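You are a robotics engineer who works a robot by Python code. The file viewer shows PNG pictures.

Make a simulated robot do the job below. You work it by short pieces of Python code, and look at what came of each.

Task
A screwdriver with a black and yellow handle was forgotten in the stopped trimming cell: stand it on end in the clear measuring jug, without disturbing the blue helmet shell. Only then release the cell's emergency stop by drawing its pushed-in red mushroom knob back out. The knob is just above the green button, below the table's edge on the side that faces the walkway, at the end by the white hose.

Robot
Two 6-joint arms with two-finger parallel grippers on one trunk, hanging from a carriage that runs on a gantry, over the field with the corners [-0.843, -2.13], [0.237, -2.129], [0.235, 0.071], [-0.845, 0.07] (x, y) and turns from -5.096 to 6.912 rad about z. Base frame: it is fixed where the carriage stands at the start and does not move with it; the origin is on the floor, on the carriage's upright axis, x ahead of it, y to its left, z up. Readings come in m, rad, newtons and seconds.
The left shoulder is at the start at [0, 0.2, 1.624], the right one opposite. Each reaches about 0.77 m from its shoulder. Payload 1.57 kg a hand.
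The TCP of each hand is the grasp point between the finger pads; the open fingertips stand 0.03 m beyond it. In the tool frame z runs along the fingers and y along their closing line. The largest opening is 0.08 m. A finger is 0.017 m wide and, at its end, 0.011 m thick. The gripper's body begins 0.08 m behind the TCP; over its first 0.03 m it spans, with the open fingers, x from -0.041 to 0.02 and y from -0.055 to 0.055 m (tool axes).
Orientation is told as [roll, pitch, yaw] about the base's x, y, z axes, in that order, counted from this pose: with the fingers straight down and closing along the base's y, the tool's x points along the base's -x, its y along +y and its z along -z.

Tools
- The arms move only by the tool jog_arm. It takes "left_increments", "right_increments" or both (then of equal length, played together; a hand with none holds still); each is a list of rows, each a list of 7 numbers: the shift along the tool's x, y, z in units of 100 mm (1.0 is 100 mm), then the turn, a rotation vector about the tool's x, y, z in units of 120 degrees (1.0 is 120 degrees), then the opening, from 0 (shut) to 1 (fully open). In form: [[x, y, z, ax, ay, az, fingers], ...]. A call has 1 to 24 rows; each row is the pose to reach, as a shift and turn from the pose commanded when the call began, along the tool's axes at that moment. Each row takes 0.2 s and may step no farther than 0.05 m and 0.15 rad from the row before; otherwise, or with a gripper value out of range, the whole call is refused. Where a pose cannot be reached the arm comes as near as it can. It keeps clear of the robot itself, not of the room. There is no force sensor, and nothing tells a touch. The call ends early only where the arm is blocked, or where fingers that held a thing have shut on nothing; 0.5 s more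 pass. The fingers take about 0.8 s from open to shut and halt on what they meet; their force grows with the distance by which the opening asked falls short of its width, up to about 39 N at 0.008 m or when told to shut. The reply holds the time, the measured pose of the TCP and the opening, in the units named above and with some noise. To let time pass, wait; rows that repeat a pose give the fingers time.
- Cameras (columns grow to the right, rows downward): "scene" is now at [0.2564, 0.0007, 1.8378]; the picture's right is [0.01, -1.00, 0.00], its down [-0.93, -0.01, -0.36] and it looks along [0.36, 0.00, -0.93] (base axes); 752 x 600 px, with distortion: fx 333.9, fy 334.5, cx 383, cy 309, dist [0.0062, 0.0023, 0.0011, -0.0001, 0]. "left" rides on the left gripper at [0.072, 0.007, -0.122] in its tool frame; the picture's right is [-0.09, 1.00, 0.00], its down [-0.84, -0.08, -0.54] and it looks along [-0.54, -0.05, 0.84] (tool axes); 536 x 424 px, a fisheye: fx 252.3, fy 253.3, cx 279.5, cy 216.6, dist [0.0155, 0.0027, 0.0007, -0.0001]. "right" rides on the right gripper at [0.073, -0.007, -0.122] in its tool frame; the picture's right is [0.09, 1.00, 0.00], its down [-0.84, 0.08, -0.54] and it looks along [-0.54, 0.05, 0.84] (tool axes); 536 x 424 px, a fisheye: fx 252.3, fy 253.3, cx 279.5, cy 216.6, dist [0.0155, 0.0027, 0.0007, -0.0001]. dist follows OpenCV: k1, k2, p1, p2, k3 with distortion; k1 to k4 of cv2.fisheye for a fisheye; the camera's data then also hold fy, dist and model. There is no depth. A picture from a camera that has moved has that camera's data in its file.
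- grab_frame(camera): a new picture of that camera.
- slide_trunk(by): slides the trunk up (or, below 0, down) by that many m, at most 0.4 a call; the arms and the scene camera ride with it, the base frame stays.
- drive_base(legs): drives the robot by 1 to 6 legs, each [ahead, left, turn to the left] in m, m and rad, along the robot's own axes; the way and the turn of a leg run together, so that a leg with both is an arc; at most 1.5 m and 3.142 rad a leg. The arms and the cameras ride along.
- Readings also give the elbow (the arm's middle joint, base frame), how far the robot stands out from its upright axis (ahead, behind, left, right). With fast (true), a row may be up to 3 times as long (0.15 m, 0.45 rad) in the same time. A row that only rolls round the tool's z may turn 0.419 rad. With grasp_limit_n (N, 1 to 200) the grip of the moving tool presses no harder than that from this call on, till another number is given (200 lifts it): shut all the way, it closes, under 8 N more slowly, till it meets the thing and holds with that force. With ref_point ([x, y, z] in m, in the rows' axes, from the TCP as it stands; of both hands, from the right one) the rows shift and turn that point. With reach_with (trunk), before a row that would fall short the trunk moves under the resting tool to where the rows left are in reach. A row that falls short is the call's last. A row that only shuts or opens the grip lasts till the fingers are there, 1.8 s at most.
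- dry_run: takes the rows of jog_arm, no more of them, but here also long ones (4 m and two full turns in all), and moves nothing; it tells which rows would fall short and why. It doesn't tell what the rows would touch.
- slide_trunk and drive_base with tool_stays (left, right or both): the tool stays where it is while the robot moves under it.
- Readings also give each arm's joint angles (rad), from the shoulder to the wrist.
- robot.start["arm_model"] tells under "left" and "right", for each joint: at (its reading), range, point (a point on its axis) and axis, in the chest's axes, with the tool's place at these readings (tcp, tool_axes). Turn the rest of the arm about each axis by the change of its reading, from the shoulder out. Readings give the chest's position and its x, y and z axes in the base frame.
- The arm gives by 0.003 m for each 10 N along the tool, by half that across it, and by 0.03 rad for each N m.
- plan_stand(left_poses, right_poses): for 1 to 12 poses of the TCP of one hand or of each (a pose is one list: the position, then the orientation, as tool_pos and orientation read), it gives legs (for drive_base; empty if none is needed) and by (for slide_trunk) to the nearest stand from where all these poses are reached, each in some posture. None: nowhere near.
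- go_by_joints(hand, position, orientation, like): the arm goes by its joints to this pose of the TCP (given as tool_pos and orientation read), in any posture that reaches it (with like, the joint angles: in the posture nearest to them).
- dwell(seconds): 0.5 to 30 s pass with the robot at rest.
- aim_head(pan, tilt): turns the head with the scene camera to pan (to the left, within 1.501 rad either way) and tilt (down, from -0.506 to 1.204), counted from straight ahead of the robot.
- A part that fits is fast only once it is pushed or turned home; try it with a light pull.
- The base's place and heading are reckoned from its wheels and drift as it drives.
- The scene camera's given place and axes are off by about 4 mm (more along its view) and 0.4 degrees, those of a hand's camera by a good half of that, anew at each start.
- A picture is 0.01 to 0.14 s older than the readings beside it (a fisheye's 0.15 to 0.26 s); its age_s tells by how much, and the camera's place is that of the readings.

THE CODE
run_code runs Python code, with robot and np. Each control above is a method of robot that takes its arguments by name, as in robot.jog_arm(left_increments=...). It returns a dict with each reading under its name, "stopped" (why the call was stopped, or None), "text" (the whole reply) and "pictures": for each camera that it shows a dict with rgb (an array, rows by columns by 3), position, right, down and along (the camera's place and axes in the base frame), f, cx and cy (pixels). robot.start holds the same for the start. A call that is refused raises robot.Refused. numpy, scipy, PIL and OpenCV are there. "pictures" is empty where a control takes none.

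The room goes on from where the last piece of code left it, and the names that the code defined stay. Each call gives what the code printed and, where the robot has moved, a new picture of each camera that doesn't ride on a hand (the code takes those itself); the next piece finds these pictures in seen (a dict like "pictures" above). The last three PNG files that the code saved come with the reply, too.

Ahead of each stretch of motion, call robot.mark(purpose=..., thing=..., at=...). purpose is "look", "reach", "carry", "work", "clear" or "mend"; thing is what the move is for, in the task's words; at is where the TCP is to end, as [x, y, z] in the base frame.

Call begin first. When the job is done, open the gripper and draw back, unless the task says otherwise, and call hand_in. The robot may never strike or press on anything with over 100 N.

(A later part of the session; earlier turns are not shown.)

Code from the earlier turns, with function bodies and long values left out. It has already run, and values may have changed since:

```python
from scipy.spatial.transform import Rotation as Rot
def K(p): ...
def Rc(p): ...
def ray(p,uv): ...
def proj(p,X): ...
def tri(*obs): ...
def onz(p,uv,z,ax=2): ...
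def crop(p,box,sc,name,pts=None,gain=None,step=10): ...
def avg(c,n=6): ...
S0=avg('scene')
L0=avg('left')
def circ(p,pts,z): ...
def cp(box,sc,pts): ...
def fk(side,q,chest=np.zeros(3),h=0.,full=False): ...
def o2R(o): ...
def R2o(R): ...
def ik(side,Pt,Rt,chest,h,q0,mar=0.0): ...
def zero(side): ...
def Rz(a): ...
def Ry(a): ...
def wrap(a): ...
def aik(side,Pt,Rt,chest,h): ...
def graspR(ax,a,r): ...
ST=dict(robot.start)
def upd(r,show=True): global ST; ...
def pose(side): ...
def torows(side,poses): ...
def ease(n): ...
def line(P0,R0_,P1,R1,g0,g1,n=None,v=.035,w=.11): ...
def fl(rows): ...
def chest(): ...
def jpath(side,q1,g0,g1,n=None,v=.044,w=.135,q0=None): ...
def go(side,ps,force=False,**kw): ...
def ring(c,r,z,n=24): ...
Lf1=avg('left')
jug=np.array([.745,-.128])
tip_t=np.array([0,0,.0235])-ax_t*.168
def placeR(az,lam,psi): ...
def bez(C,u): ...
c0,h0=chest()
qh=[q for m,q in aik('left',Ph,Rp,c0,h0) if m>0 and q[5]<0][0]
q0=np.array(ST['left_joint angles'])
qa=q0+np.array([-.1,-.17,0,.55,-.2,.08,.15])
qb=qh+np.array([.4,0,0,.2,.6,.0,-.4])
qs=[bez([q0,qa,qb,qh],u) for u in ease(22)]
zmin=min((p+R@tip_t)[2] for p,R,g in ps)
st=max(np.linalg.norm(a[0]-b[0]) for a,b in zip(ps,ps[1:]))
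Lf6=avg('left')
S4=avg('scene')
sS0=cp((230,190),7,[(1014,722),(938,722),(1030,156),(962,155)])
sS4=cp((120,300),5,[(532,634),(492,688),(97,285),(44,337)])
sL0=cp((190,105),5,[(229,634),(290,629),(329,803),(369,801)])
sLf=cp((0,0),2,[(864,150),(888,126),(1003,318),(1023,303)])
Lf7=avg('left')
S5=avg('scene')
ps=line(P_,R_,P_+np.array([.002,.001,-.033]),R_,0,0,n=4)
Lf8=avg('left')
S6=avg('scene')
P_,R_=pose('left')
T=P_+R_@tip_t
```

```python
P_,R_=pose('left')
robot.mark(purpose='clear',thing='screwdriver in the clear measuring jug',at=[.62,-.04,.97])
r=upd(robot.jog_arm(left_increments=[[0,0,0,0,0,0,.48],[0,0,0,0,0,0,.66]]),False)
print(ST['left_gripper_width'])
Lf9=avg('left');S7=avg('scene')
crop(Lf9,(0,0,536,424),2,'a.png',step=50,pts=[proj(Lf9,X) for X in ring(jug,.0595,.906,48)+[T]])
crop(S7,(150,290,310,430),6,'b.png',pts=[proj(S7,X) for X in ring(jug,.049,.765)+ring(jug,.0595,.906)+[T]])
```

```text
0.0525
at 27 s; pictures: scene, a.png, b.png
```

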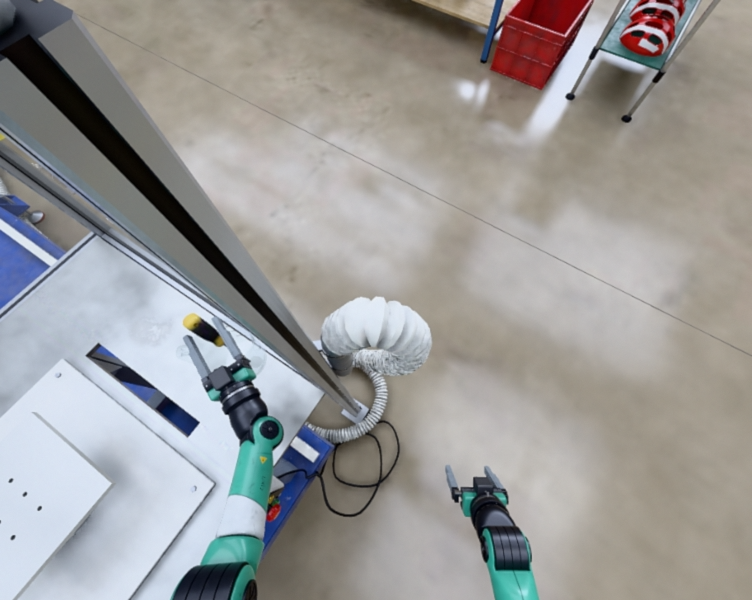

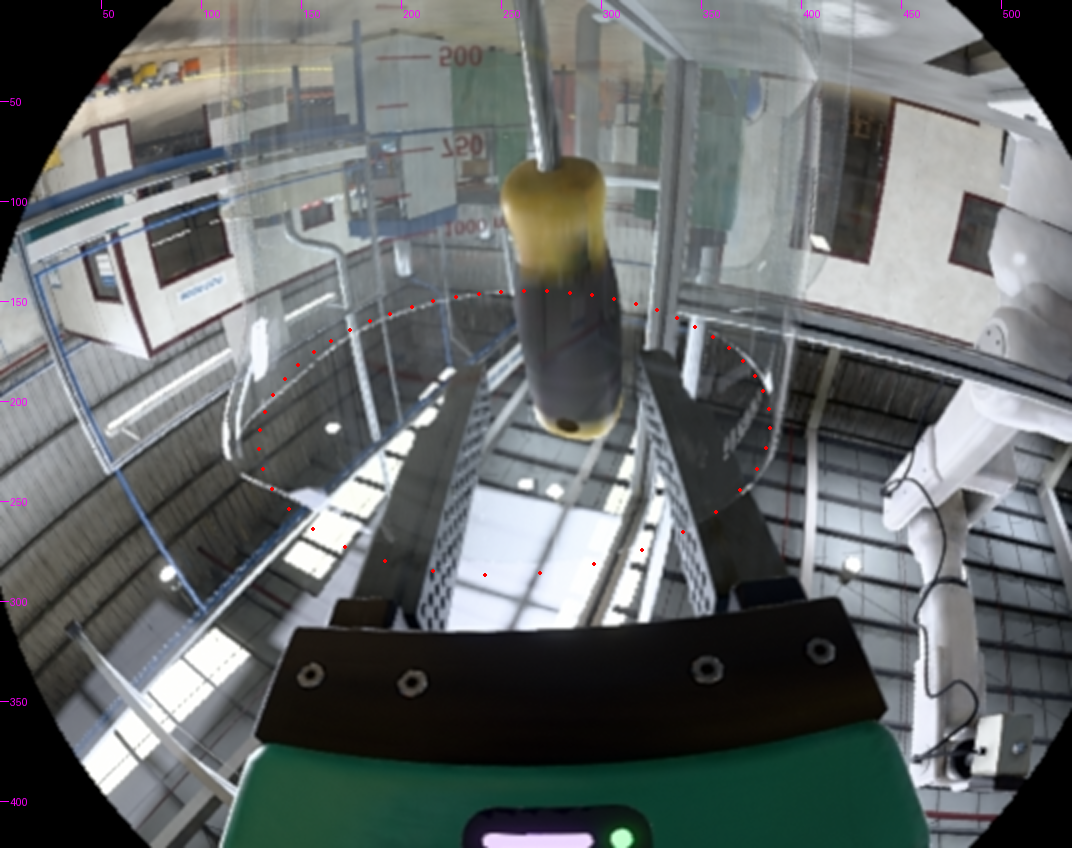

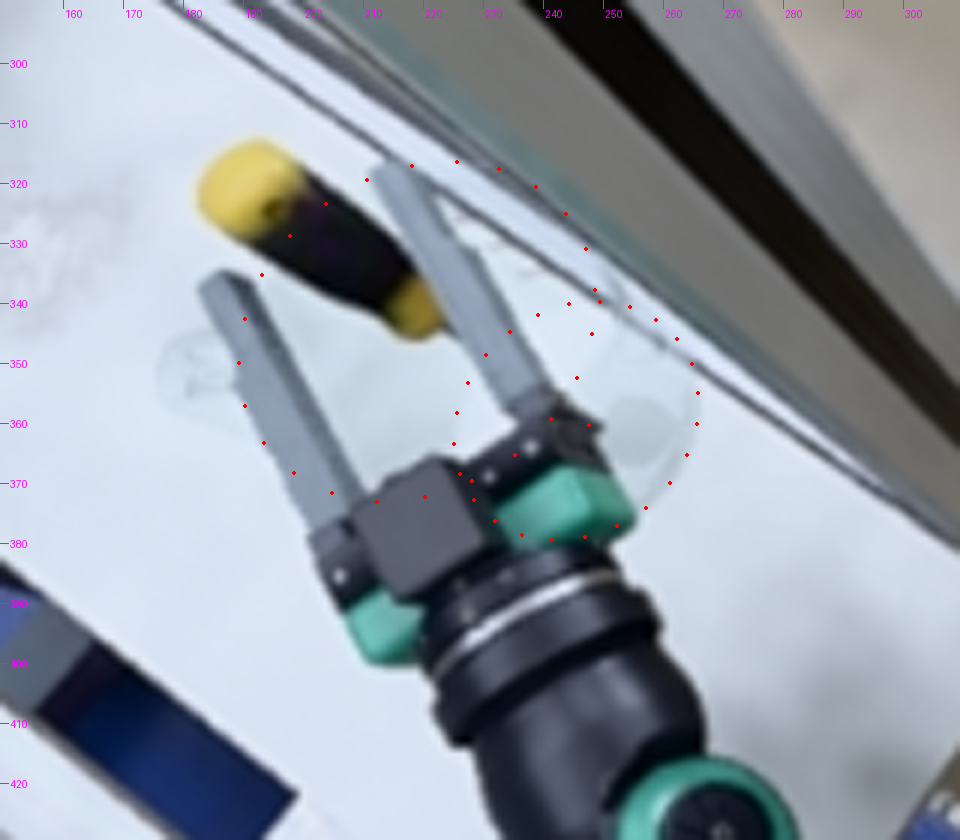

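```python
c0,h0=chest()
cK=np.array([-.063,.025,1.06]);hK=-.6
Rk=o2R([0,-np.radians(70),0]);Ppre=np.array([.405,.12,.688])
Pw=c0+Rz(h0-hK)@(Ppre-cK);Rw=Rz(h0-hK)@Rk
P_,R_=pose('left');rv=Rot.from_matrix(Rw@R_.T).as_rotvec()
ps=[]
for u in ease(7):
    p=bez([P_,P_-R_[:,2]*.06+[0,0,.015],Pw],u);R=Rot.from_rotvec(rv*u**1.5).as_matrix()@R_
    ps.append((p,R,.66+(.85-.66)*max(0,(u-.45)/.55)))
    print(p.round(3),(p+R[:,2]*.03).round(3),[q.round(2).tolist() for m,q in aik('left',p,R,c0,h0) if m>0 and q[5]<0])
print([q.round(2).tolist() for m,q in aik('left',[.485,.12,.66],Rk,cK,hK) if m>0])
robot.mark(purpose='clear',thing='screwdriver in the clear measuring jug',at=[float(x) for x in Pw])
r=go('left',ps)
Lf10=avg('left');S8=avg('scene')
crop(Lf10,(0,0,536,424),2,'a.png',step=50,pts=[proj(Lf10,X) for X in ring(jug,.0595,.906,48)+[T]])
crop(S8,(150,290,310,430),6,'b.png',pts=[proj(S8,X) for X in ring(jug,.049,.765)+ring(jug,.0595,.906)+[T]])
```

```text
[ 0.751 -0.117  0.932] [ 0.779 -0.128  0.933] [[0.06, 0.04, 0.0, 1.1, -2.18, -0.71, 2.39]]
[ 0.738 -0.109  0.937] [ 0.766 -0.12   0.937] [[0.04, -0.03, 0.0, 1.25, -2.04, -0.67, 2.24]]
[ 0.724 -0.097  0.945] [ 0.752 -0.108  0.943] [[0.02, -0.13, 0.0, 1.44, -1.83, -0.62, 2.0]]
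[ 0.712 -0.082  0.955] [ 0.739 -0.094  0.951] [[0.03, -0.22, 0.0, 1.64, -1.54, -0.58, 1.68]]
[ 0.703 -0.066  0.966] [ 0.73  -0.077  0.959] [[0.06, -0.29, 0.0, 1.83, -1.21, -0.58, 1.32]]
[ 0.698 -0.051  0.976] [ 0.725 -0.062  0.967] [[0.1, -0.34, 0.0, 1.98, -0.93, -0.61, 1.0]]
[ 0.696 -0.04   0.984] [ 0.722 -0.051  0.974] [[0.15, -0.37, 0.0, 2.08, -0.73, -0.66, 0.78]]
[[0.3, -0.12, 0.0, 1.75, -0.61, -0.51, 0.66], [0.3, -0.12, 0.0, 1.75, 2.53, 0.51, -2.49]]
7 rows; dry: every row is in reach
time: 29.0
left_tool_pos: [0.6971, -0.0417, 0.9805]
left_orientation: [0.016, -1.222, -0.432]
left_gripper_width: 0.0688
left_joint angles: [0.154, -0.36, 0.0, 2.063, -0.73, -0.653, 0.775]
left_elbow: [0.3463, 0.2237, 1.0593]
right_tool_pos: [0.1589, -0.2014, 0.7197]
right_orientation: [0.001, -0.402, -1.015]
right_gripper_width: 0.0801
right_joint angles: [-0.016, -0.426, 0.0, 1.517, -0.01, -0.688, 0.024]
right_elbow: [0.0087, 0.0365, 1.0677]
left joints allow a turn about the tool's z of: [3.665, -2.269]
trunk travel left (down, up): [-0.354, 0.282]
robot x, y, heading: [0.2294, 0.0644, -1.015]
stands out: [0.386, 0.156, 0.399, 0.264]
chest position: [0.2293, 0.0612, 1.3559]
chest axes: [[0.5294, -0.8484, 0.0], [0.8484, 0.5294, 0.0], [0.0, 0.0, 1.0]]
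head pan, tilt: [0.014, 1.201]
at 29 s; pictures: scene, a.png, b.png
```

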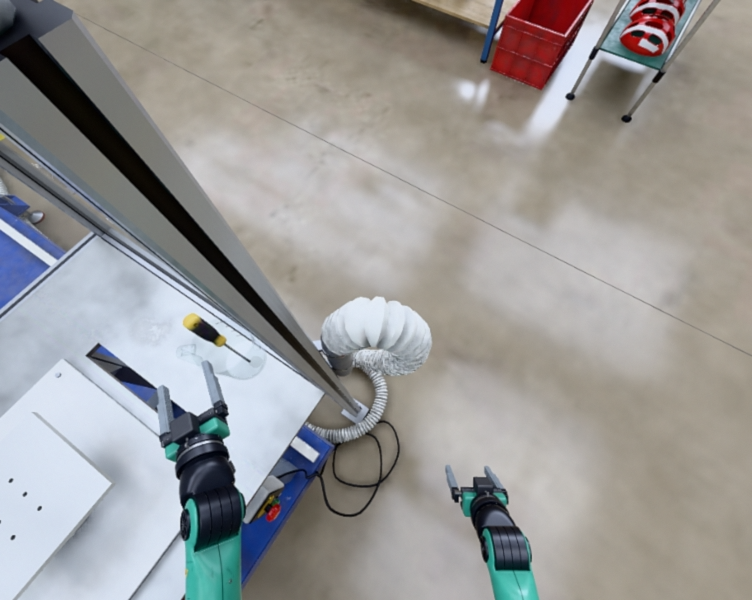

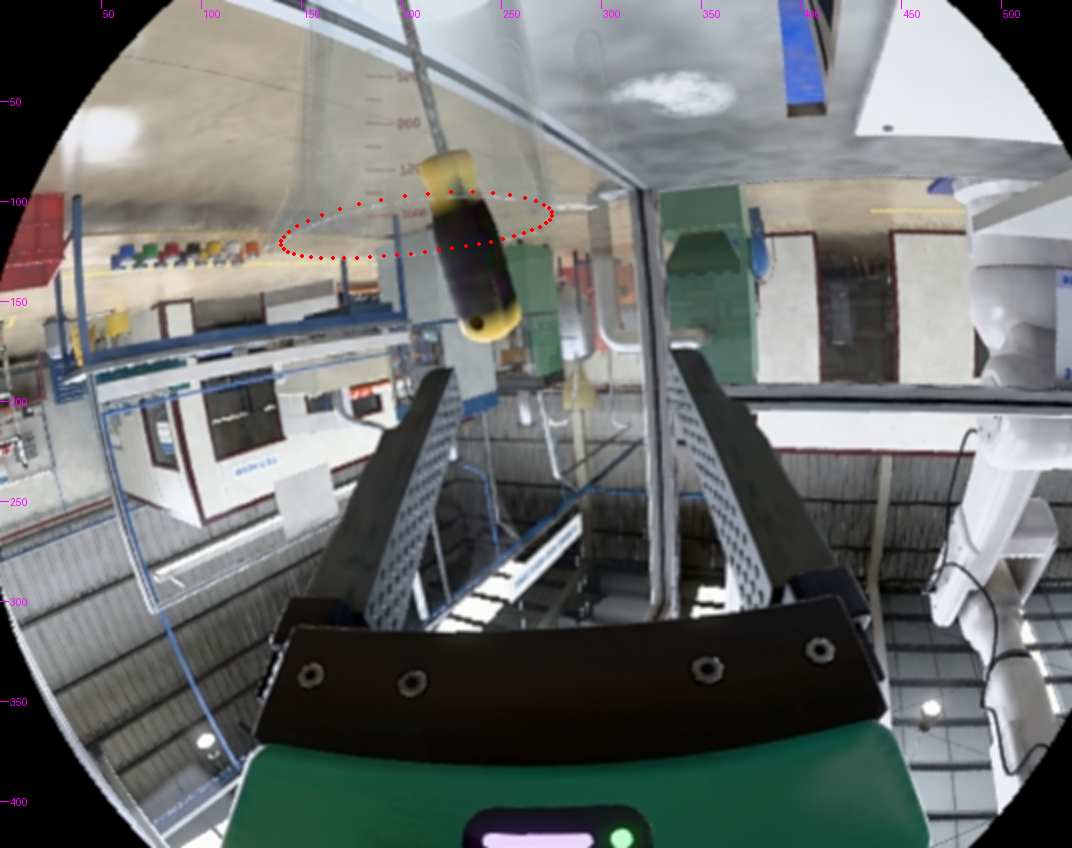

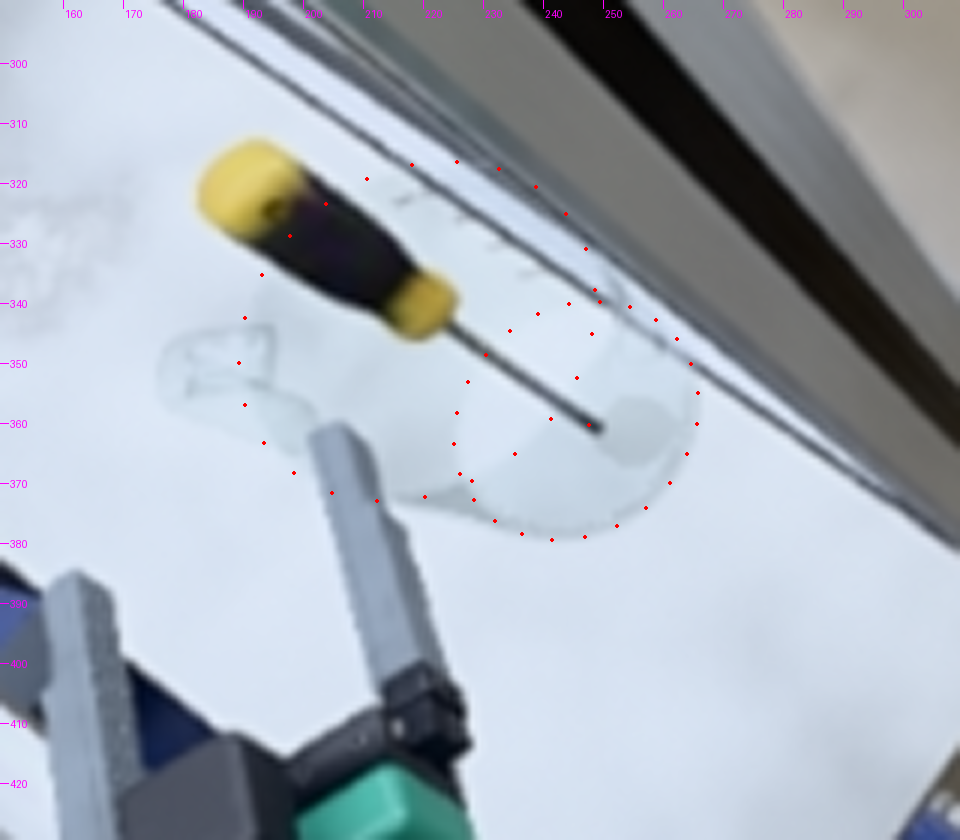

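```python
e=tri((S8,(190,320)),(Lf10,(247,168)))[0];t_=onz(S8,(249.5,361.3),.765);print(e,t_,np.degrees(np.arccos((e-t_)[2]/np.linalg.norm(e-t_))))
c0,h0=chest();th=hK-h0
leg=Rz(-h0-th/2)[:2,:2]@(cK-c0)[:2]/(np.sin(th/2)/(th/2));print(leg,th)
robot.mark(purpose='reach',thing='red mushroom knob of the emergency stop',at=[.485,.12,.66])
r=upd(robot.drive_base(legs=[[float(leg[0]),float(leg[1]),float(th)]]))
Lk1=avg('left');Sk1=avg('scene')
kn=np.array([.4945,.12,.655])
crop(Lk1,(0,0,536,424),2,'a.png',step=50,pts=[proj(Lk1,kn)])
```

```text
[ 0.7995 -0.1323  0.9563] [ 0.7337 -0.1291  0.765 ] 19.00211345969068
[-0.17741588 -0.23773197] 0.4129177931628102
time: 31.3
left_tool_pos: [0.4041, 0.1204, 0.9805]
left_orientation: [0.017, -1.219, -0.011]
left_gripper_width: 0.0688
left_joint angles: [0.154, -0.358, 0.0, 2.061, -0.73, -0.654, 0.775]
left_elbow: [-0.0213, 0.2183, 1.0617]
right_tool_pos: [-0.0225, -0.2467, 0.7197]
right_orientation: [0.0, -0.404, -0.593]
right_gripper_width: 0.0801
right_joint angles: [-0.016, -0.426, 0.0, 1.515, -0.01, -0.686, 0.024]
right_elbow: [-0.2572, -0.0907, 1.0643]
trunk travel left (down, up): [-0.355, 0.281]
robot x, y, heading: [-0.0649, 0.0203, -0.595]
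stands out: [0.386, 0.156, 0.399, 0.264]
chest position: [-0.0654, 0.0222, 1.3555]
chest axes: [[0.83, -0.5578, -0.0001], [0.5578, 0.83, -0.0002], [0.0002, 0.0001, 1.0]]
head pan, tilt: [0.014, 1.201]
at 31 s; pictures: scene, a.png
```

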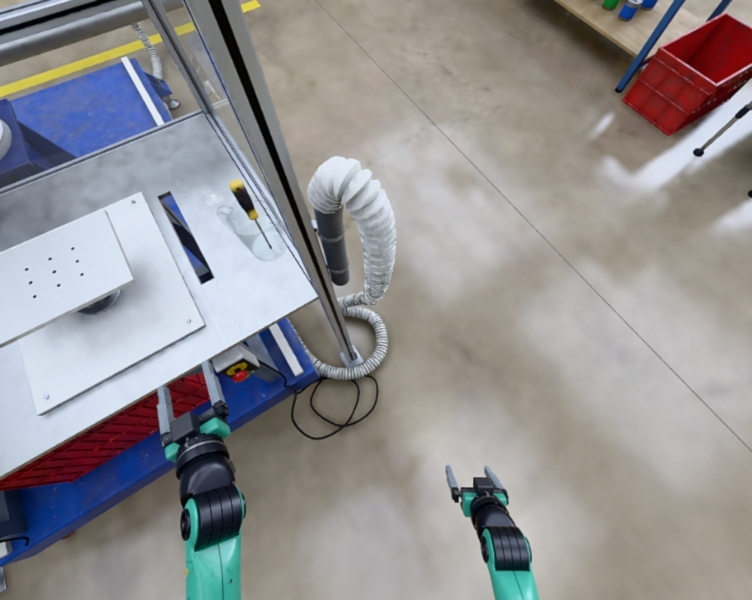

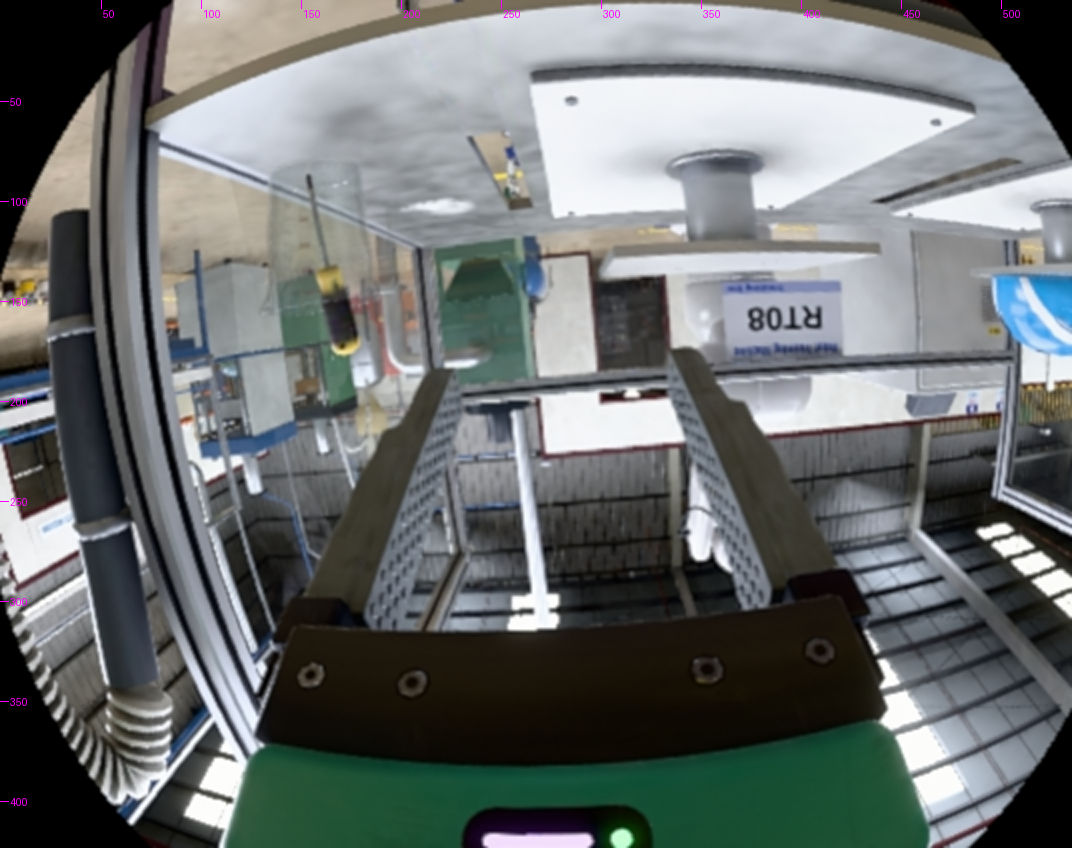

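```python
r=upd(robot.slide_trunk(by=-.293))
Lk2=avg('left');Sk2=avg('scene')
crop(Lk2,(190,60,370,250),5,'a.png',pts=[proj(Lk2,kn)])
c=proj(Sk2,kn).astype(int)
crop(Sk2,(c[0]-55,c[1]-55,c[0]+55,c[1]+55),9,'b.png',pts=[proj(Sk2,kn)])
c=proj(Sk1,kn).astype(int)
crop(Sk1,(c[0]-40,c[1]-40,c[0]+40,c[1]+30),11,'c.png',pts=[proj(Sk1,kn)])
```

```text
time: 35.4
left_tool_pos: [0.4043, 0.1198, 0.6886]
left_orientation: [0.018, -1.221, -0.012]
left_gripper_width: 0.0688
left_joint angles: [0.154, -0.358, 0.0, 2.063, -0.73, -0.654, 0.775]
left_elbow: [-0.0232, 0.2174, 0.7661]
right_tool_pos: [-0.0224, -0.2474, 0.4267]
right_orientation: [0.0, -0.404, -0.593]
right_gripper_width: 0.0801
right_joint angles: [-0.017, -0.426, 0.0, 1.517, -0.01, -0.688, 0.026]
right_elbow: [-0.2565, -0.0942, 0.7742]
trunk travel left (down, up): [-0.062, 0.574]
robot x, y, heading: [-0.0654, 0.0201, -0.595]
stands out: [0.386, 0.156, 0.399, 0.264]
chest position: [-0.066, 0.022, 1.0628]
chest axes: [[0.8302, -0.5575, 0.0], [0.5575, 0.8302, 0.0], [0.0, 0.0, 1.0]]
head pan, tilt: [0.014, 1.201]
at 35 s; pictures: scene, a.png, b.png, c.png
```

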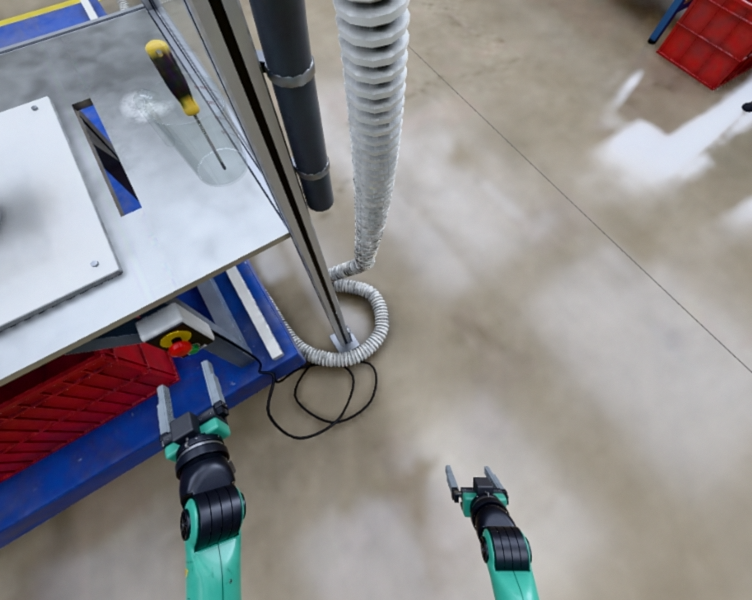

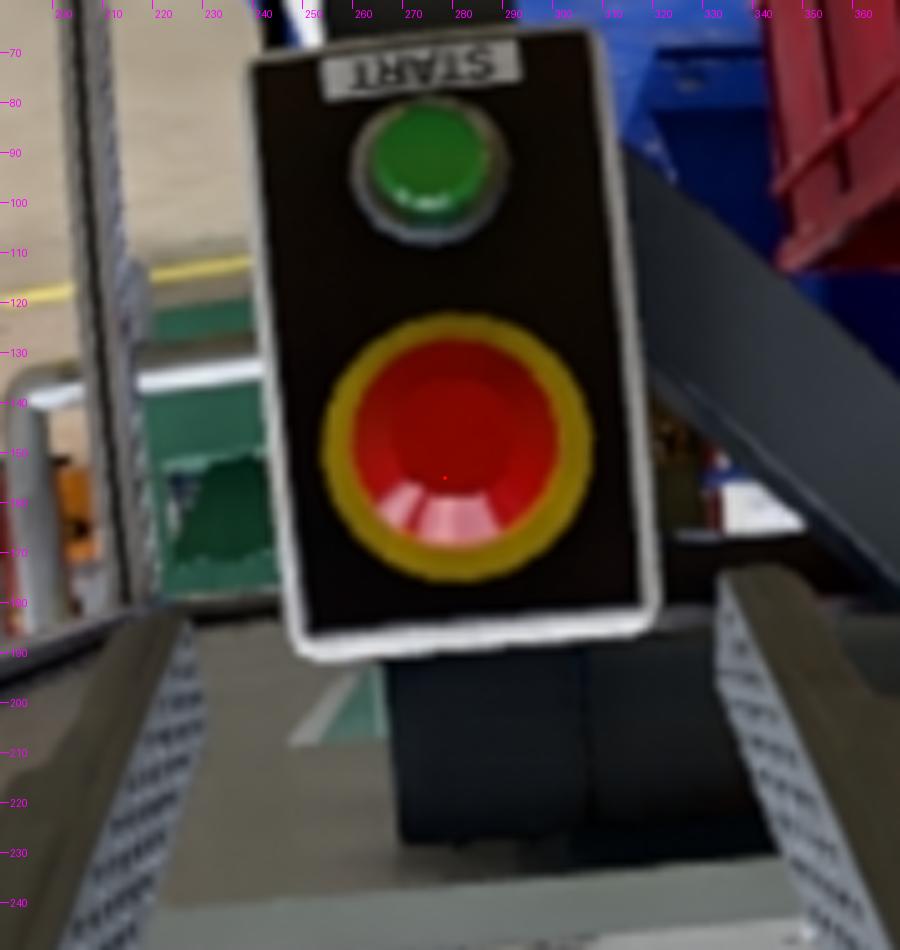

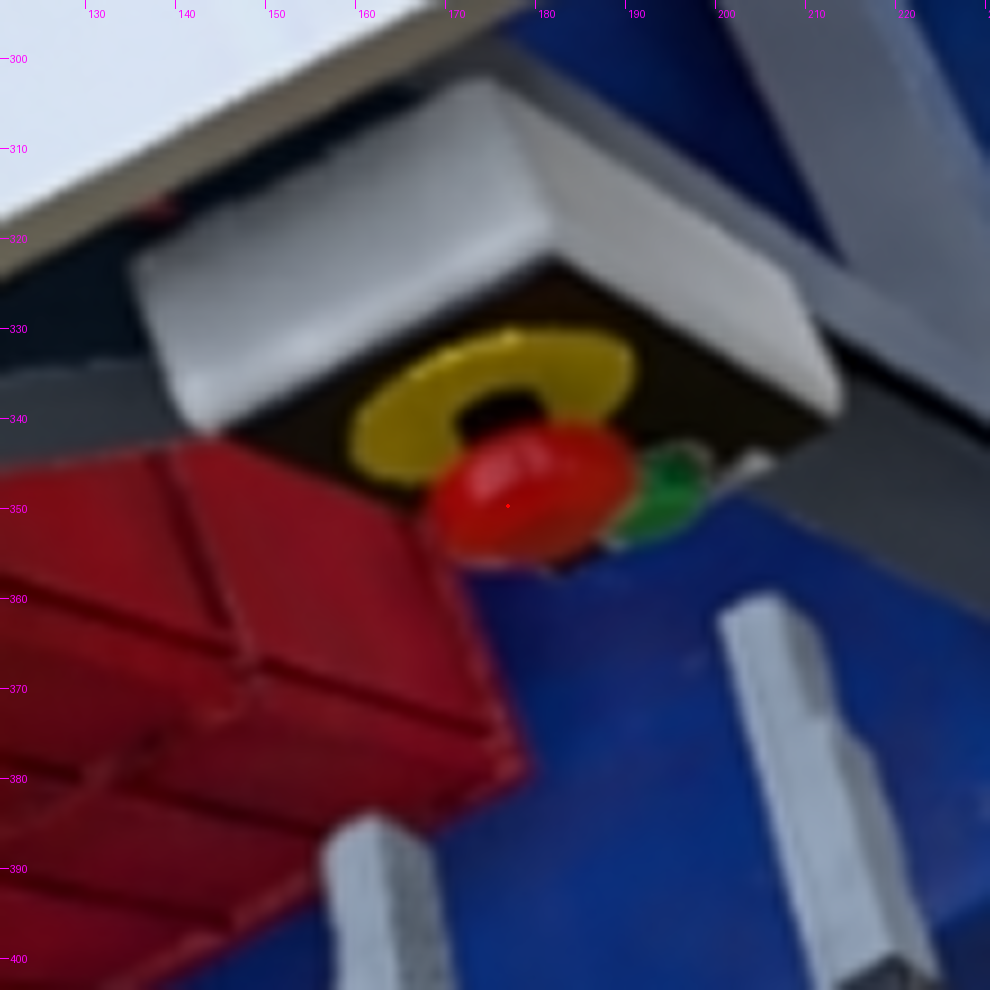

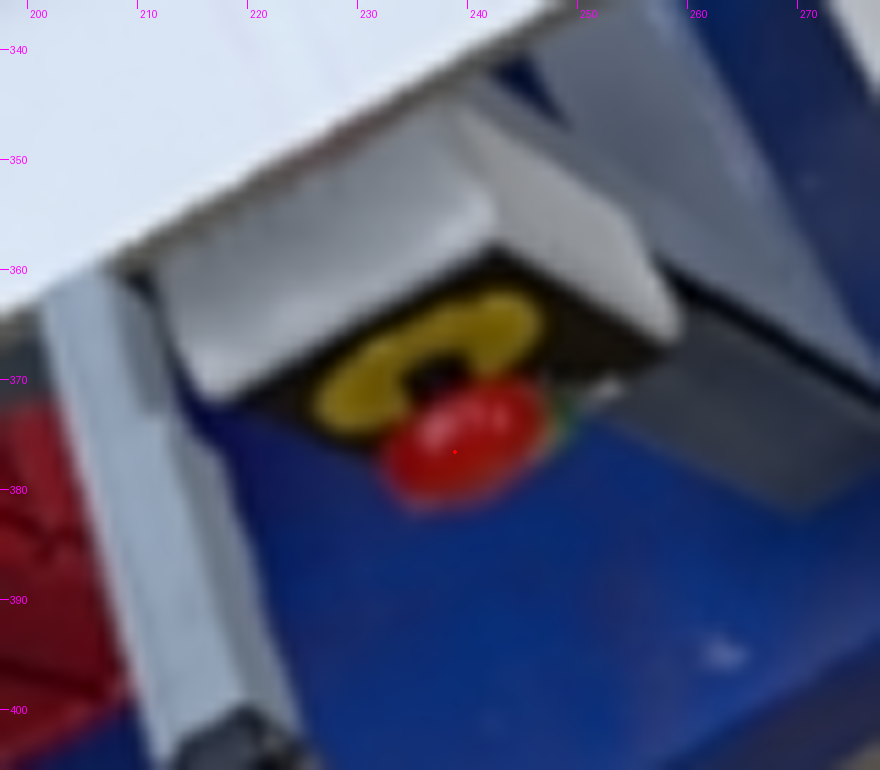

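```python
c=proj(Sk2,kn).astype(int);bx=(c[0]-55,c[1]-55)
A=cp((190,60),5,[(456,442),(457,447),(426,152),(307,633),(642,606),(254,68),(455,436)])
Bq=cp(bx,9,[(533,494),(493,405),(662,515),(555,254),(218,436),(835,424),(543,516)])
for n_,a,b in zip(['head','yellow','green','TR','TL','BR','top'],A,Bq): print(n_,tri((Lk2,a),(Sk2,b)))
for nm,x,pp in [('head',.498,[(352,450),(560,434)]),('yellow',.522,[(322,458),(594,437)])]:
    e=[onz(Lk2,q,x,0) for q in cp((190,60),5,pp)];print(nm,e,np.linalg.norm(e[0]-e[1]))
P_,R_=pose('left')
print([proj(Lk2,P_+R_@[.0085,y,.03]) for y in (-.0344,.0344)],cp((190,60),5,[(190,618),(720,572)]))
print([proj(Sk2,P_+R_@[-.0085,y,.03]) for y in (-.04,.04)],cp(bx,9,[(748,600),(350,825)]))
```

```text
head (array([0.4988, 0.1202, 0.6476]), [array([-2.5, -0.7]), array([-1.4,  0.5])])
yellow (array([0.5225, 0.1201, 0.6475]), [array([-2.1, -0.6]), array([-1.3,  0.4])])
green (array([0.5108, 0.1194, 0.5886]), [array([-2.5, -0.8]), array([-1.4,  0.4])])
TR (array([0.5262, 0.0847, 0.6827]), [array([-2.4, -0.7]), array([-1.6,  0.4])])
TL (array([0.525 , 0.1553, 0.6833]), [array([-2.1, -0.6]), array([-1.4,  0.6])])
BR (array([0.5243, 0.085 , 0.5609]), [array([-2.4, -0.8]), array([-1.4,  0.2])])
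top (array([0.4935, 0.1203, 0.6468]), [array([-2.5, -0.7]), array([-1.3,  0.5])])
head [array([0.498 , 0.1033, 0.6481]), array([0.498 , 0.1416, 0.6487])] 0.03830469945058961
yellow [array([0.522 , 0.0946, 0.6479]), array([0.522 , 0.15  , 0.6487])] 0.05540577587219585
[array([226.91737119, 181.3194043 ]), array([329.92945057, 172.59257691])] [(227.5, 183.1), (333.5, 173.9)]
[array([200.48976583, 360.33092492]), array([156.50515901, 385.55078451])] [(np.float64(203.61111111111111), np.float64(360.1666666666667)), (np.float64(159.38888888888889), np.float64(385.1666666666667))]
at 35 s; pictures: none, as the robot has not moved
```

```python
kn=np.array([.4985,.121,.6472])
Pk=kn-Rk[:,2]*.017
P_,R_=pose('left')
ps=line(P_,R_,Pk,Rk,.86,.72,n=5)
ps+= [(Pk,Rk,0.)]
robot.mark(purpose='reach',thing='red mushroom knob of the emergency stop',at=[float(x) for x in Pk])
r=go('left',ps,grasp_limit_n=30)
Lk3=avg('left');Sk3=avg('scene')
crop(Lk3,(170,60,390,300),4,'a.png',pts=[proj(Lk3,kn)])
crop(Sk3,(bx[0],bx[1],bx[0]+110,bx[1]+110),9,'b.png')
```

```text
6 rows; dry: every row is in reach
time: 37.9
left_tool_pos: [0.4829, 0.1215, 0.6495]
left_orientation: [0.006, -1.219, -0.007]
left_gripper_width: 0.0386
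left_joint angles: [0.305, -0.11, 0.0, 1.698, -0.635, -0.464, 0.682]
left_elbow: [0.0438, 0.1865, 0.7563]
right_tool_pos: [-0.0223, -0.2475, 0.4277]
right_orientation: [0.0, -0.404, -0.593]
right_gripper_width: 0.0801
right_joint angles: [-0.017, -0.426, 0.0, 1.515, -0.01, -0.686, 0.024]
right_elbow: [-0.2565, -0.0942, 0.7742]
left joints allow a turn about the tool's z of: [3.665, -2.269]
trunk travel left (down, up): [-0.062, 0.574]
robot x, y, heading: [-0.0654, 0.0201, -0.595]
stands out: [0.443, 0.156, 0.432, 0.263]
chest position: [-0.0659, 0.0224, 1.0628]
chest axes: [[0.8302, -0.5575, -0.0001], [0.5575, 0.8302, 0.0004], [-0.0002, -0.0004, 1.0]]
head pan, tilt: [0.014, 1.201]
at 38 s; pictures: scene, a.png, b.png
```

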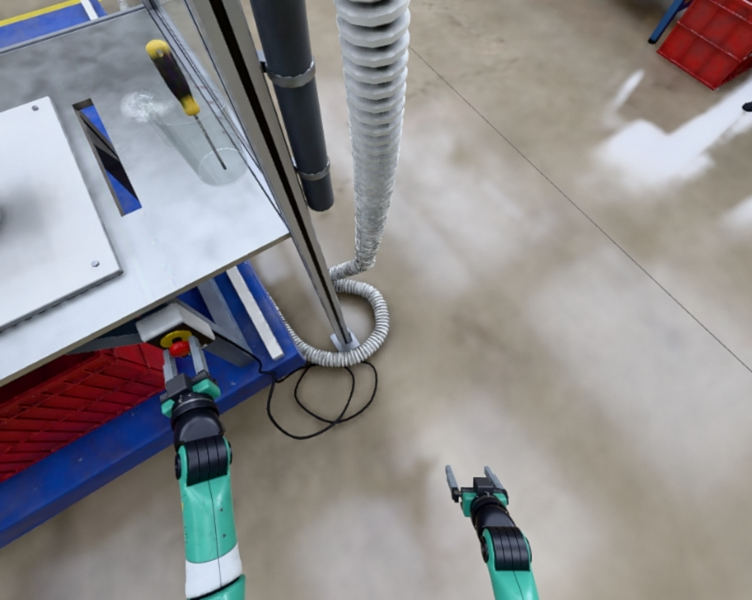

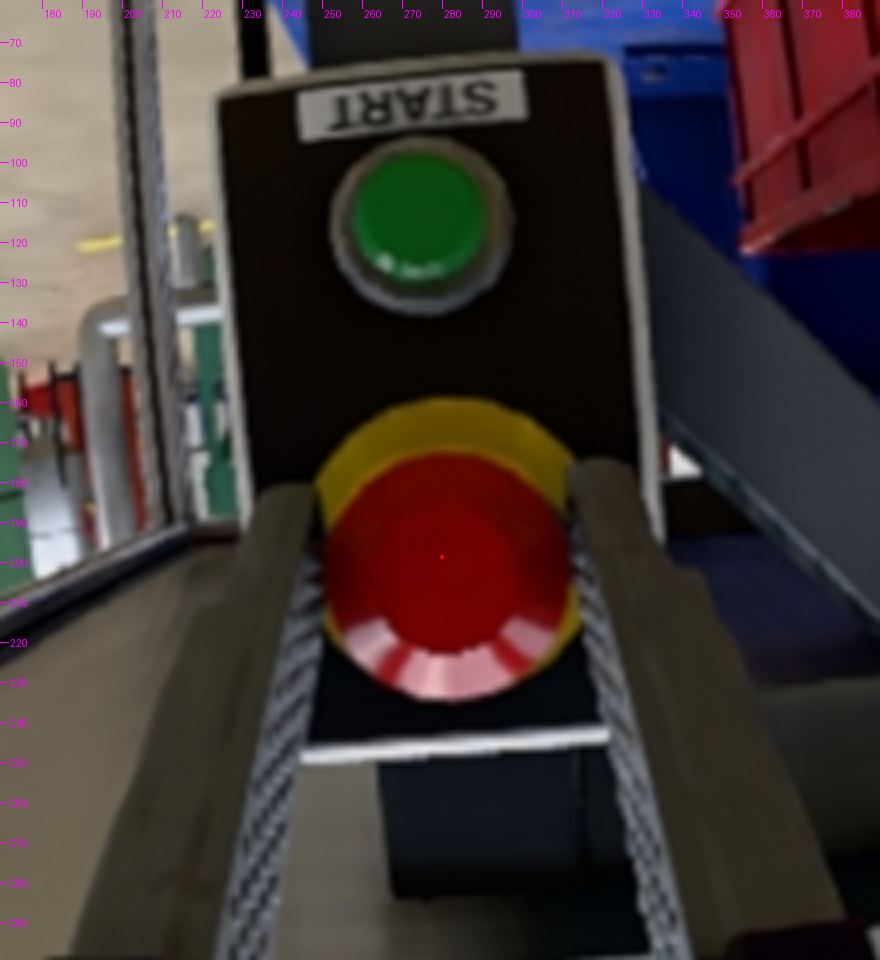

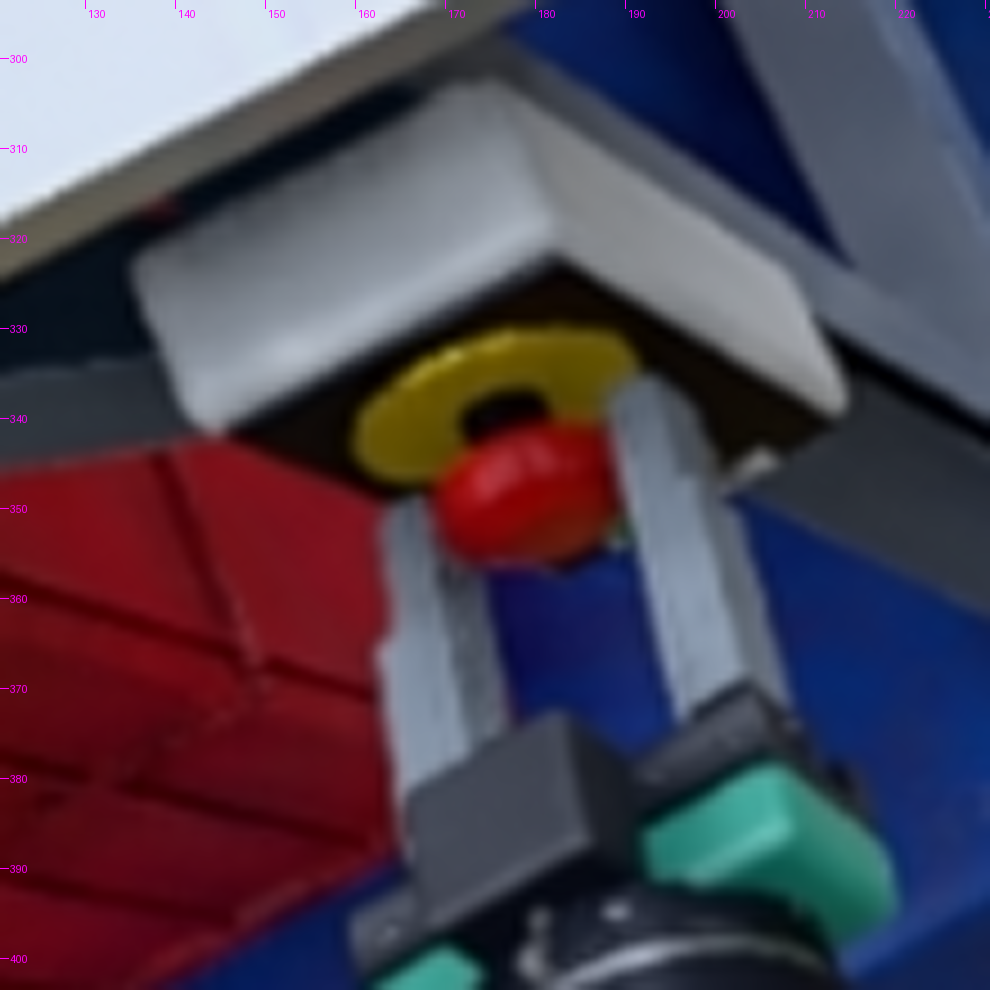

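```python
P_,R_=pose('left');Pgrip=P_.copy()
robot.mark(purpose='work',thing='red mushroom knob of the emergency stop',at=[float(x) for x in P_+[-.012,0,0]])
r=go('left',line(P_,R_,P_+np.array([-.012,0,0]),R_,0,0,n=4))
Lk4=avg('left');Sk4=avg('scene')
crop(Lk4,(170,60,390,300),4,'a.png',pts=[proj(Lk4,kn)])
crop(Sk4,(bx[0],bx[1],bx[0]+110,bx[1]+110),9,'b.png')
print((proj(Sk2,kn+[-.01,0,0])-proj(Sk2,kn))*9)
```

```text
4 rows; dry: every row is in reach
time: 39.2
left_tool_pos: [0.4708, 0.1215, 0.6522]
left_orientation: [0.008, -1.22, -0.004]
left_gripper_width: 0.0386
left_joint angles: [0.29, -0.147, 0.0, 1.735, -0.663, -0.475, 0.712]
left_elbow: [0.0331, 0.1915, 0.7561]
right_tool_pos: [-0.0226, -0.2476, 0.4277]
right_orientation: [0.0, -0.404, -0.593]
right_gripper_width: 0.0801
right_joint angles: [-0.017, -0.426, 0.0, 1.515, -0.01, -0.686, 0.026]
right_elbow: [-0.2565, -0.0942, 0.7742]
left joints allow a turn about the tool's z of: [3.665, -2.269]
trunk travel left (down, up): [-0.062, 0.574]
robot x, y, heading: [-0.0654, 0.0201, -0.595]
stands out: [0.433, 0.156, 0.425, 0.263]
chest position: [-0.0661, 0.0224, 1.0628]
chest axes: [[0.8302, -0.5575, -0.0001], [0.5575, 0.8302, 0.0003], [0.0, -0.0003, 1.0]]
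head pan, tilt: [0.014, 1.201]
[16.94667052 38.39986846]
at 39 s; pictures: scene, a.png, b.png
```

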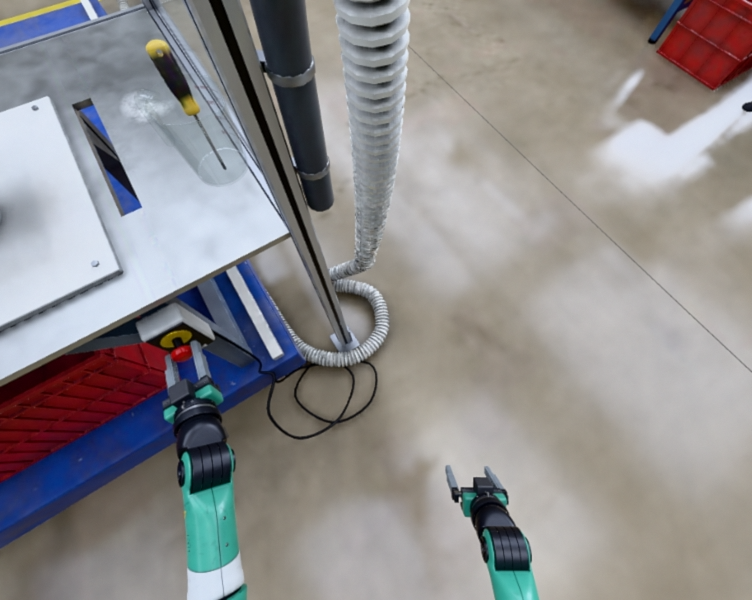

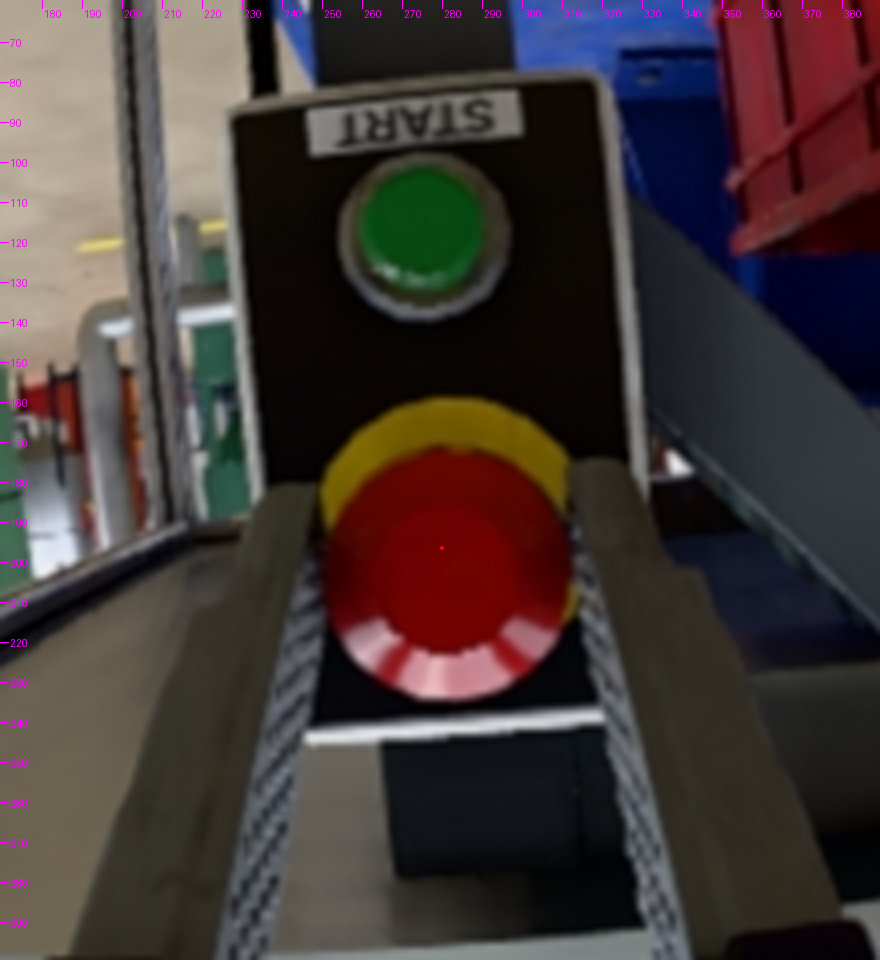

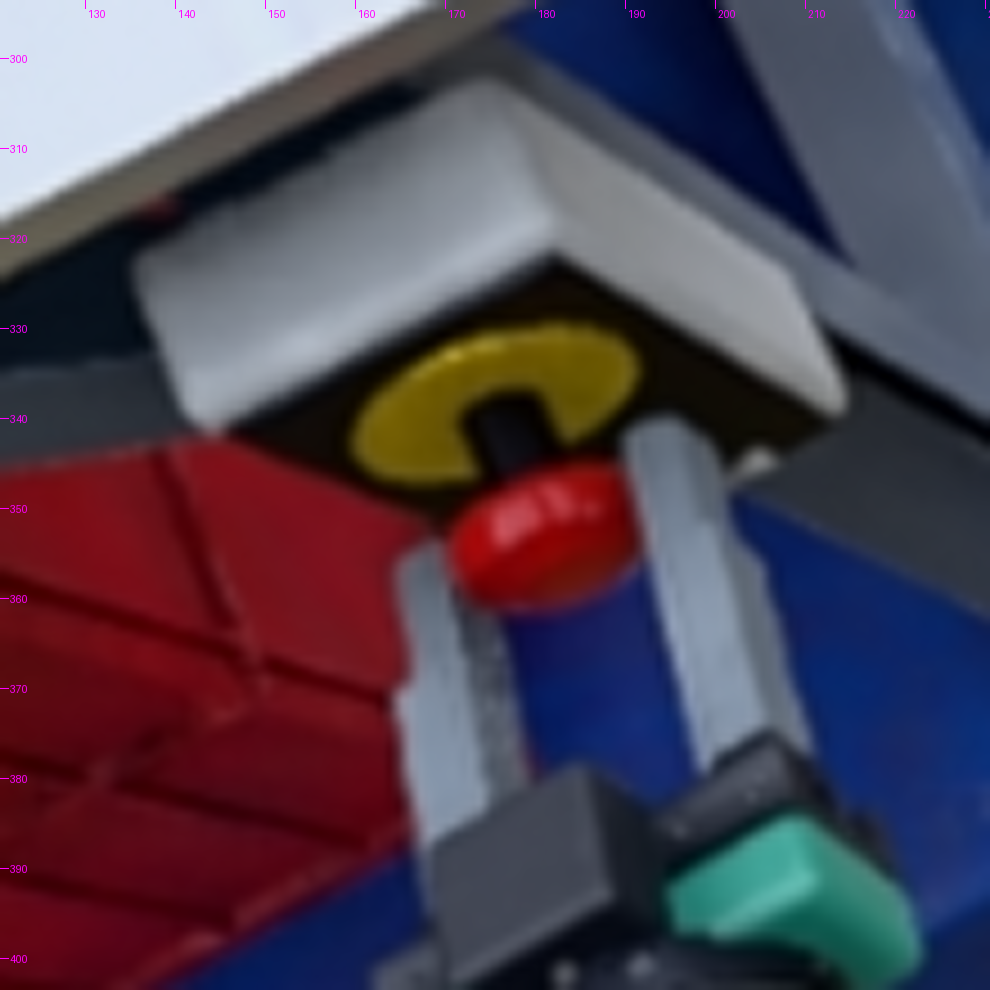

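```python
P_,R_=pose('left')
r=go('left',line(P_,R_,P_+np.array([-.004,0,0]),R_,0,0,n=2))
Lk5=avg('left');Sk5=avg('scene')
crop(Sk5,(bx[0],bx[1],bx[0]+110,bx[1]+110),9,'b.png')
def redc(p):
    a=p['rgb'][336:372,173:189];w=np.clip(a[...,0]-2*a[...,1]-20,0,40)
    return (w.sum(1)*np.arange(336,372)).sum()/w.sum()
print([round((redc(p)-redc(Sk3))/.4267,1) for p in (Sk3,Sk4,Sk5)])
```

```text
2 rows; dry: every row is in reach
time: 39.9
left_tool_pos: [0.4707, 0.1215, 0.6522]
left_orientation: [0.006, -1.22, -0.007]
left_gripper_width: 0.0386
left_joint angles: [0.288, -0.154, 0.0, 1.74, -0.667, -0.475, 0.717]
left_elbow: [0.032, 0.1904, 0.7581]
right_tool_pos: [-0.0186, -0.2469, 0.4268]
right_orientation: [0.002, -0.404, -0.593]
right_gripper_width: 0.0801
right_joint angles: [-0.017, -0.426, 0.0, 1.515, -0.01, -0.686, 0.026]
right_elbow: [-0.2565, -0.0942, 0.7742]
left joints allow a turn about the tool's z of: [3.665, -2.269]
trunk travel left (down, up): [-0.062, 0.574]
robot x, y, heading: [-0.0653, 0.0201, -0.595]
stands out: [0.433, 0.154, 0.425, 0.263]
chest position: [-0.0645, 0.0214, 1.0628]
chest axes: [[0.8301, -0.5576, 0.0009], [0.5576, 0.8301, 0.0009], [-0.0013, -0.0002, 1.0]]
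head pan, tilt: [0.014, 1.201]
[np.float64(0.0), np.float64(12.0), np.float64(14.3)]
at 40 s; pictures: scene, b.png
```

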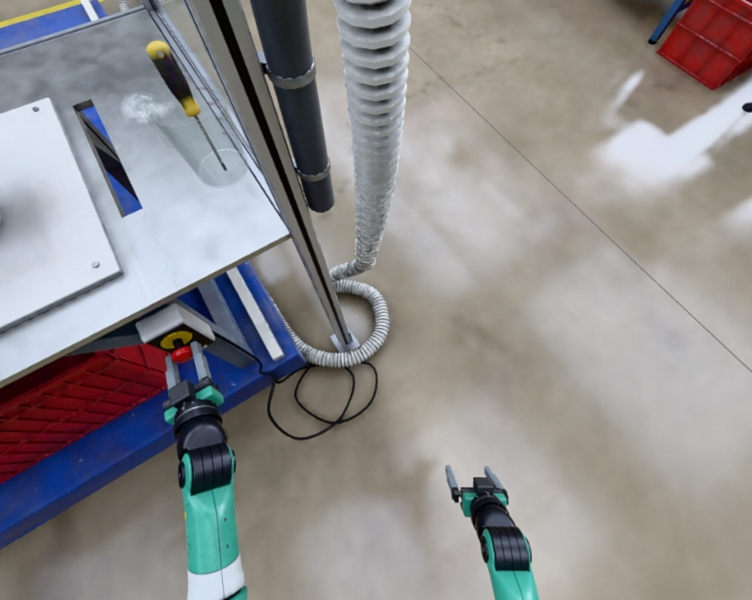

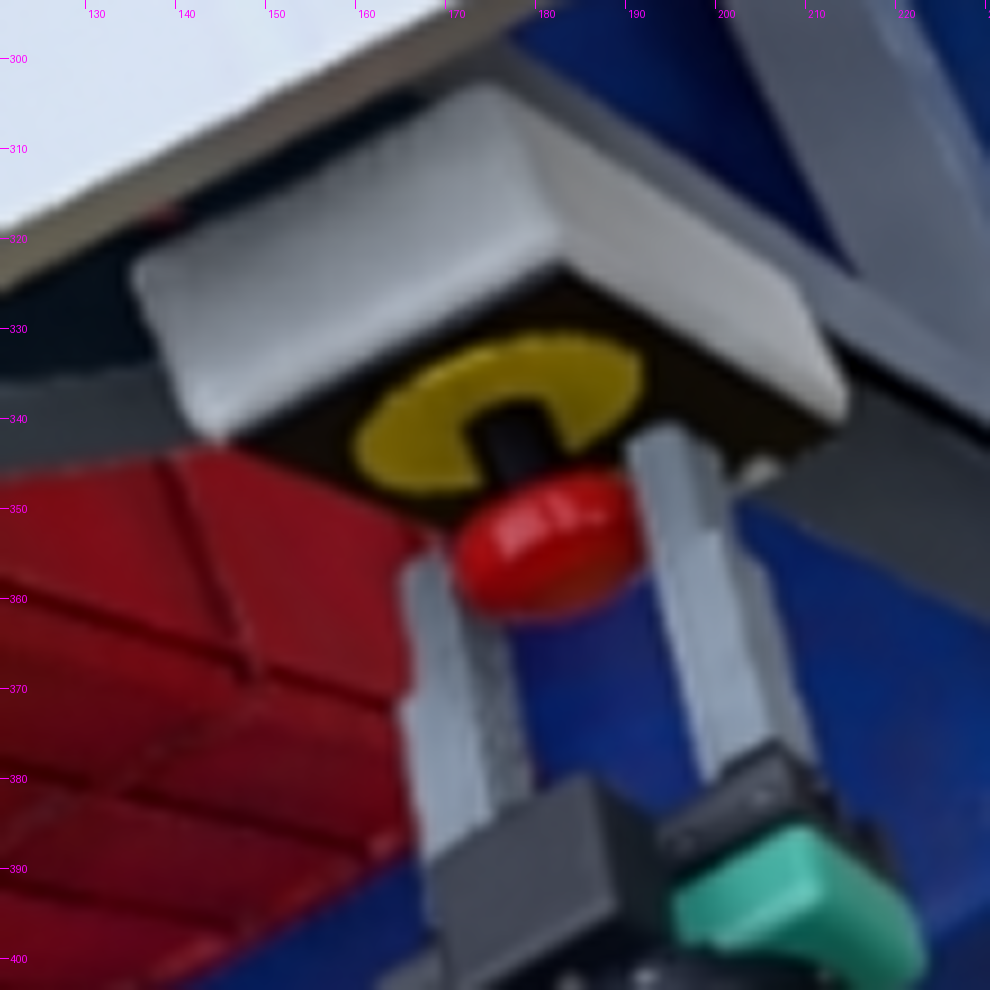

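```python
P_,R_=pose('left');Pb=P_-R_[:,2]*.13
robot.mark(purpose='clear',thing='red mushroom knob of the emergency stop',at=[float(x) for x in Pb])
r=go('left',[(P_,R_,.7)]+line(P_,R_,Pb,R_,.7,1,n=5))
Lk6=avg('left');Sk6=avg('scene')
crop(Sk6,(bx[0],bx[1],bx[0]+110,bx[1]+110),9,'b.png')
print(round((redc(Sk6)-redc(Sk2))/.4267,1))
crop(np.hstack([Sk2['rgb'][20:200,120:270],Sk6['rgb'][20:200,120:270]]),(0,0,300,180),4,'a.png',step=100)
crop(Lk6,(0,0,536,424),2,'c.png',step=50)
```

```text
6 rows; dry: every row is in reach
time: 42.3
left_tool_pos: [0.3441, 0.1221, 0.6983]
left_orientation: [-0.008, -1.222, 0.005]
left_gripper_width: 0.0796
left_joint angles: [-0.047, -0.543, 0.0, 2.211, -0.934, -0.77, 1.023]
left_elbow: [-0.0607, 0.2622, 0.7882]
right_tool_pos: [-0.0218, -0.2476, 0.4275]
right_orientation: [0.0, -0.404, -0.593]
right_gripper_width: 0.0801
right_joint angles: [-0.017, -0.426, 0.0, 1.515, -0.01, -0.686, 0.024]
right_elbow: [-0.2565, -0.0942, 0.7742]
left joints allow a turn about the tool's z of: [4.014, -1.92]
trunk travel left (down, up): [-0.062, 0.574]
robot x, y, heading: [-0.0654, 0.0201, -0.595]
stands out: [0.339, 0.184, 0.372, 0.264]
chest position: [-0.0657, 0.0212, 1.0617]
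chest axes: [[0.8302, -0.5575, 0.0], [0.5575, 0.8302, 0.0], [0.0, 0.0, 1.0]]
head pan, tilt: [0.014, 1.201]
11.5
at 42 s; pictures: scene, b.png, a.png, c.png
```

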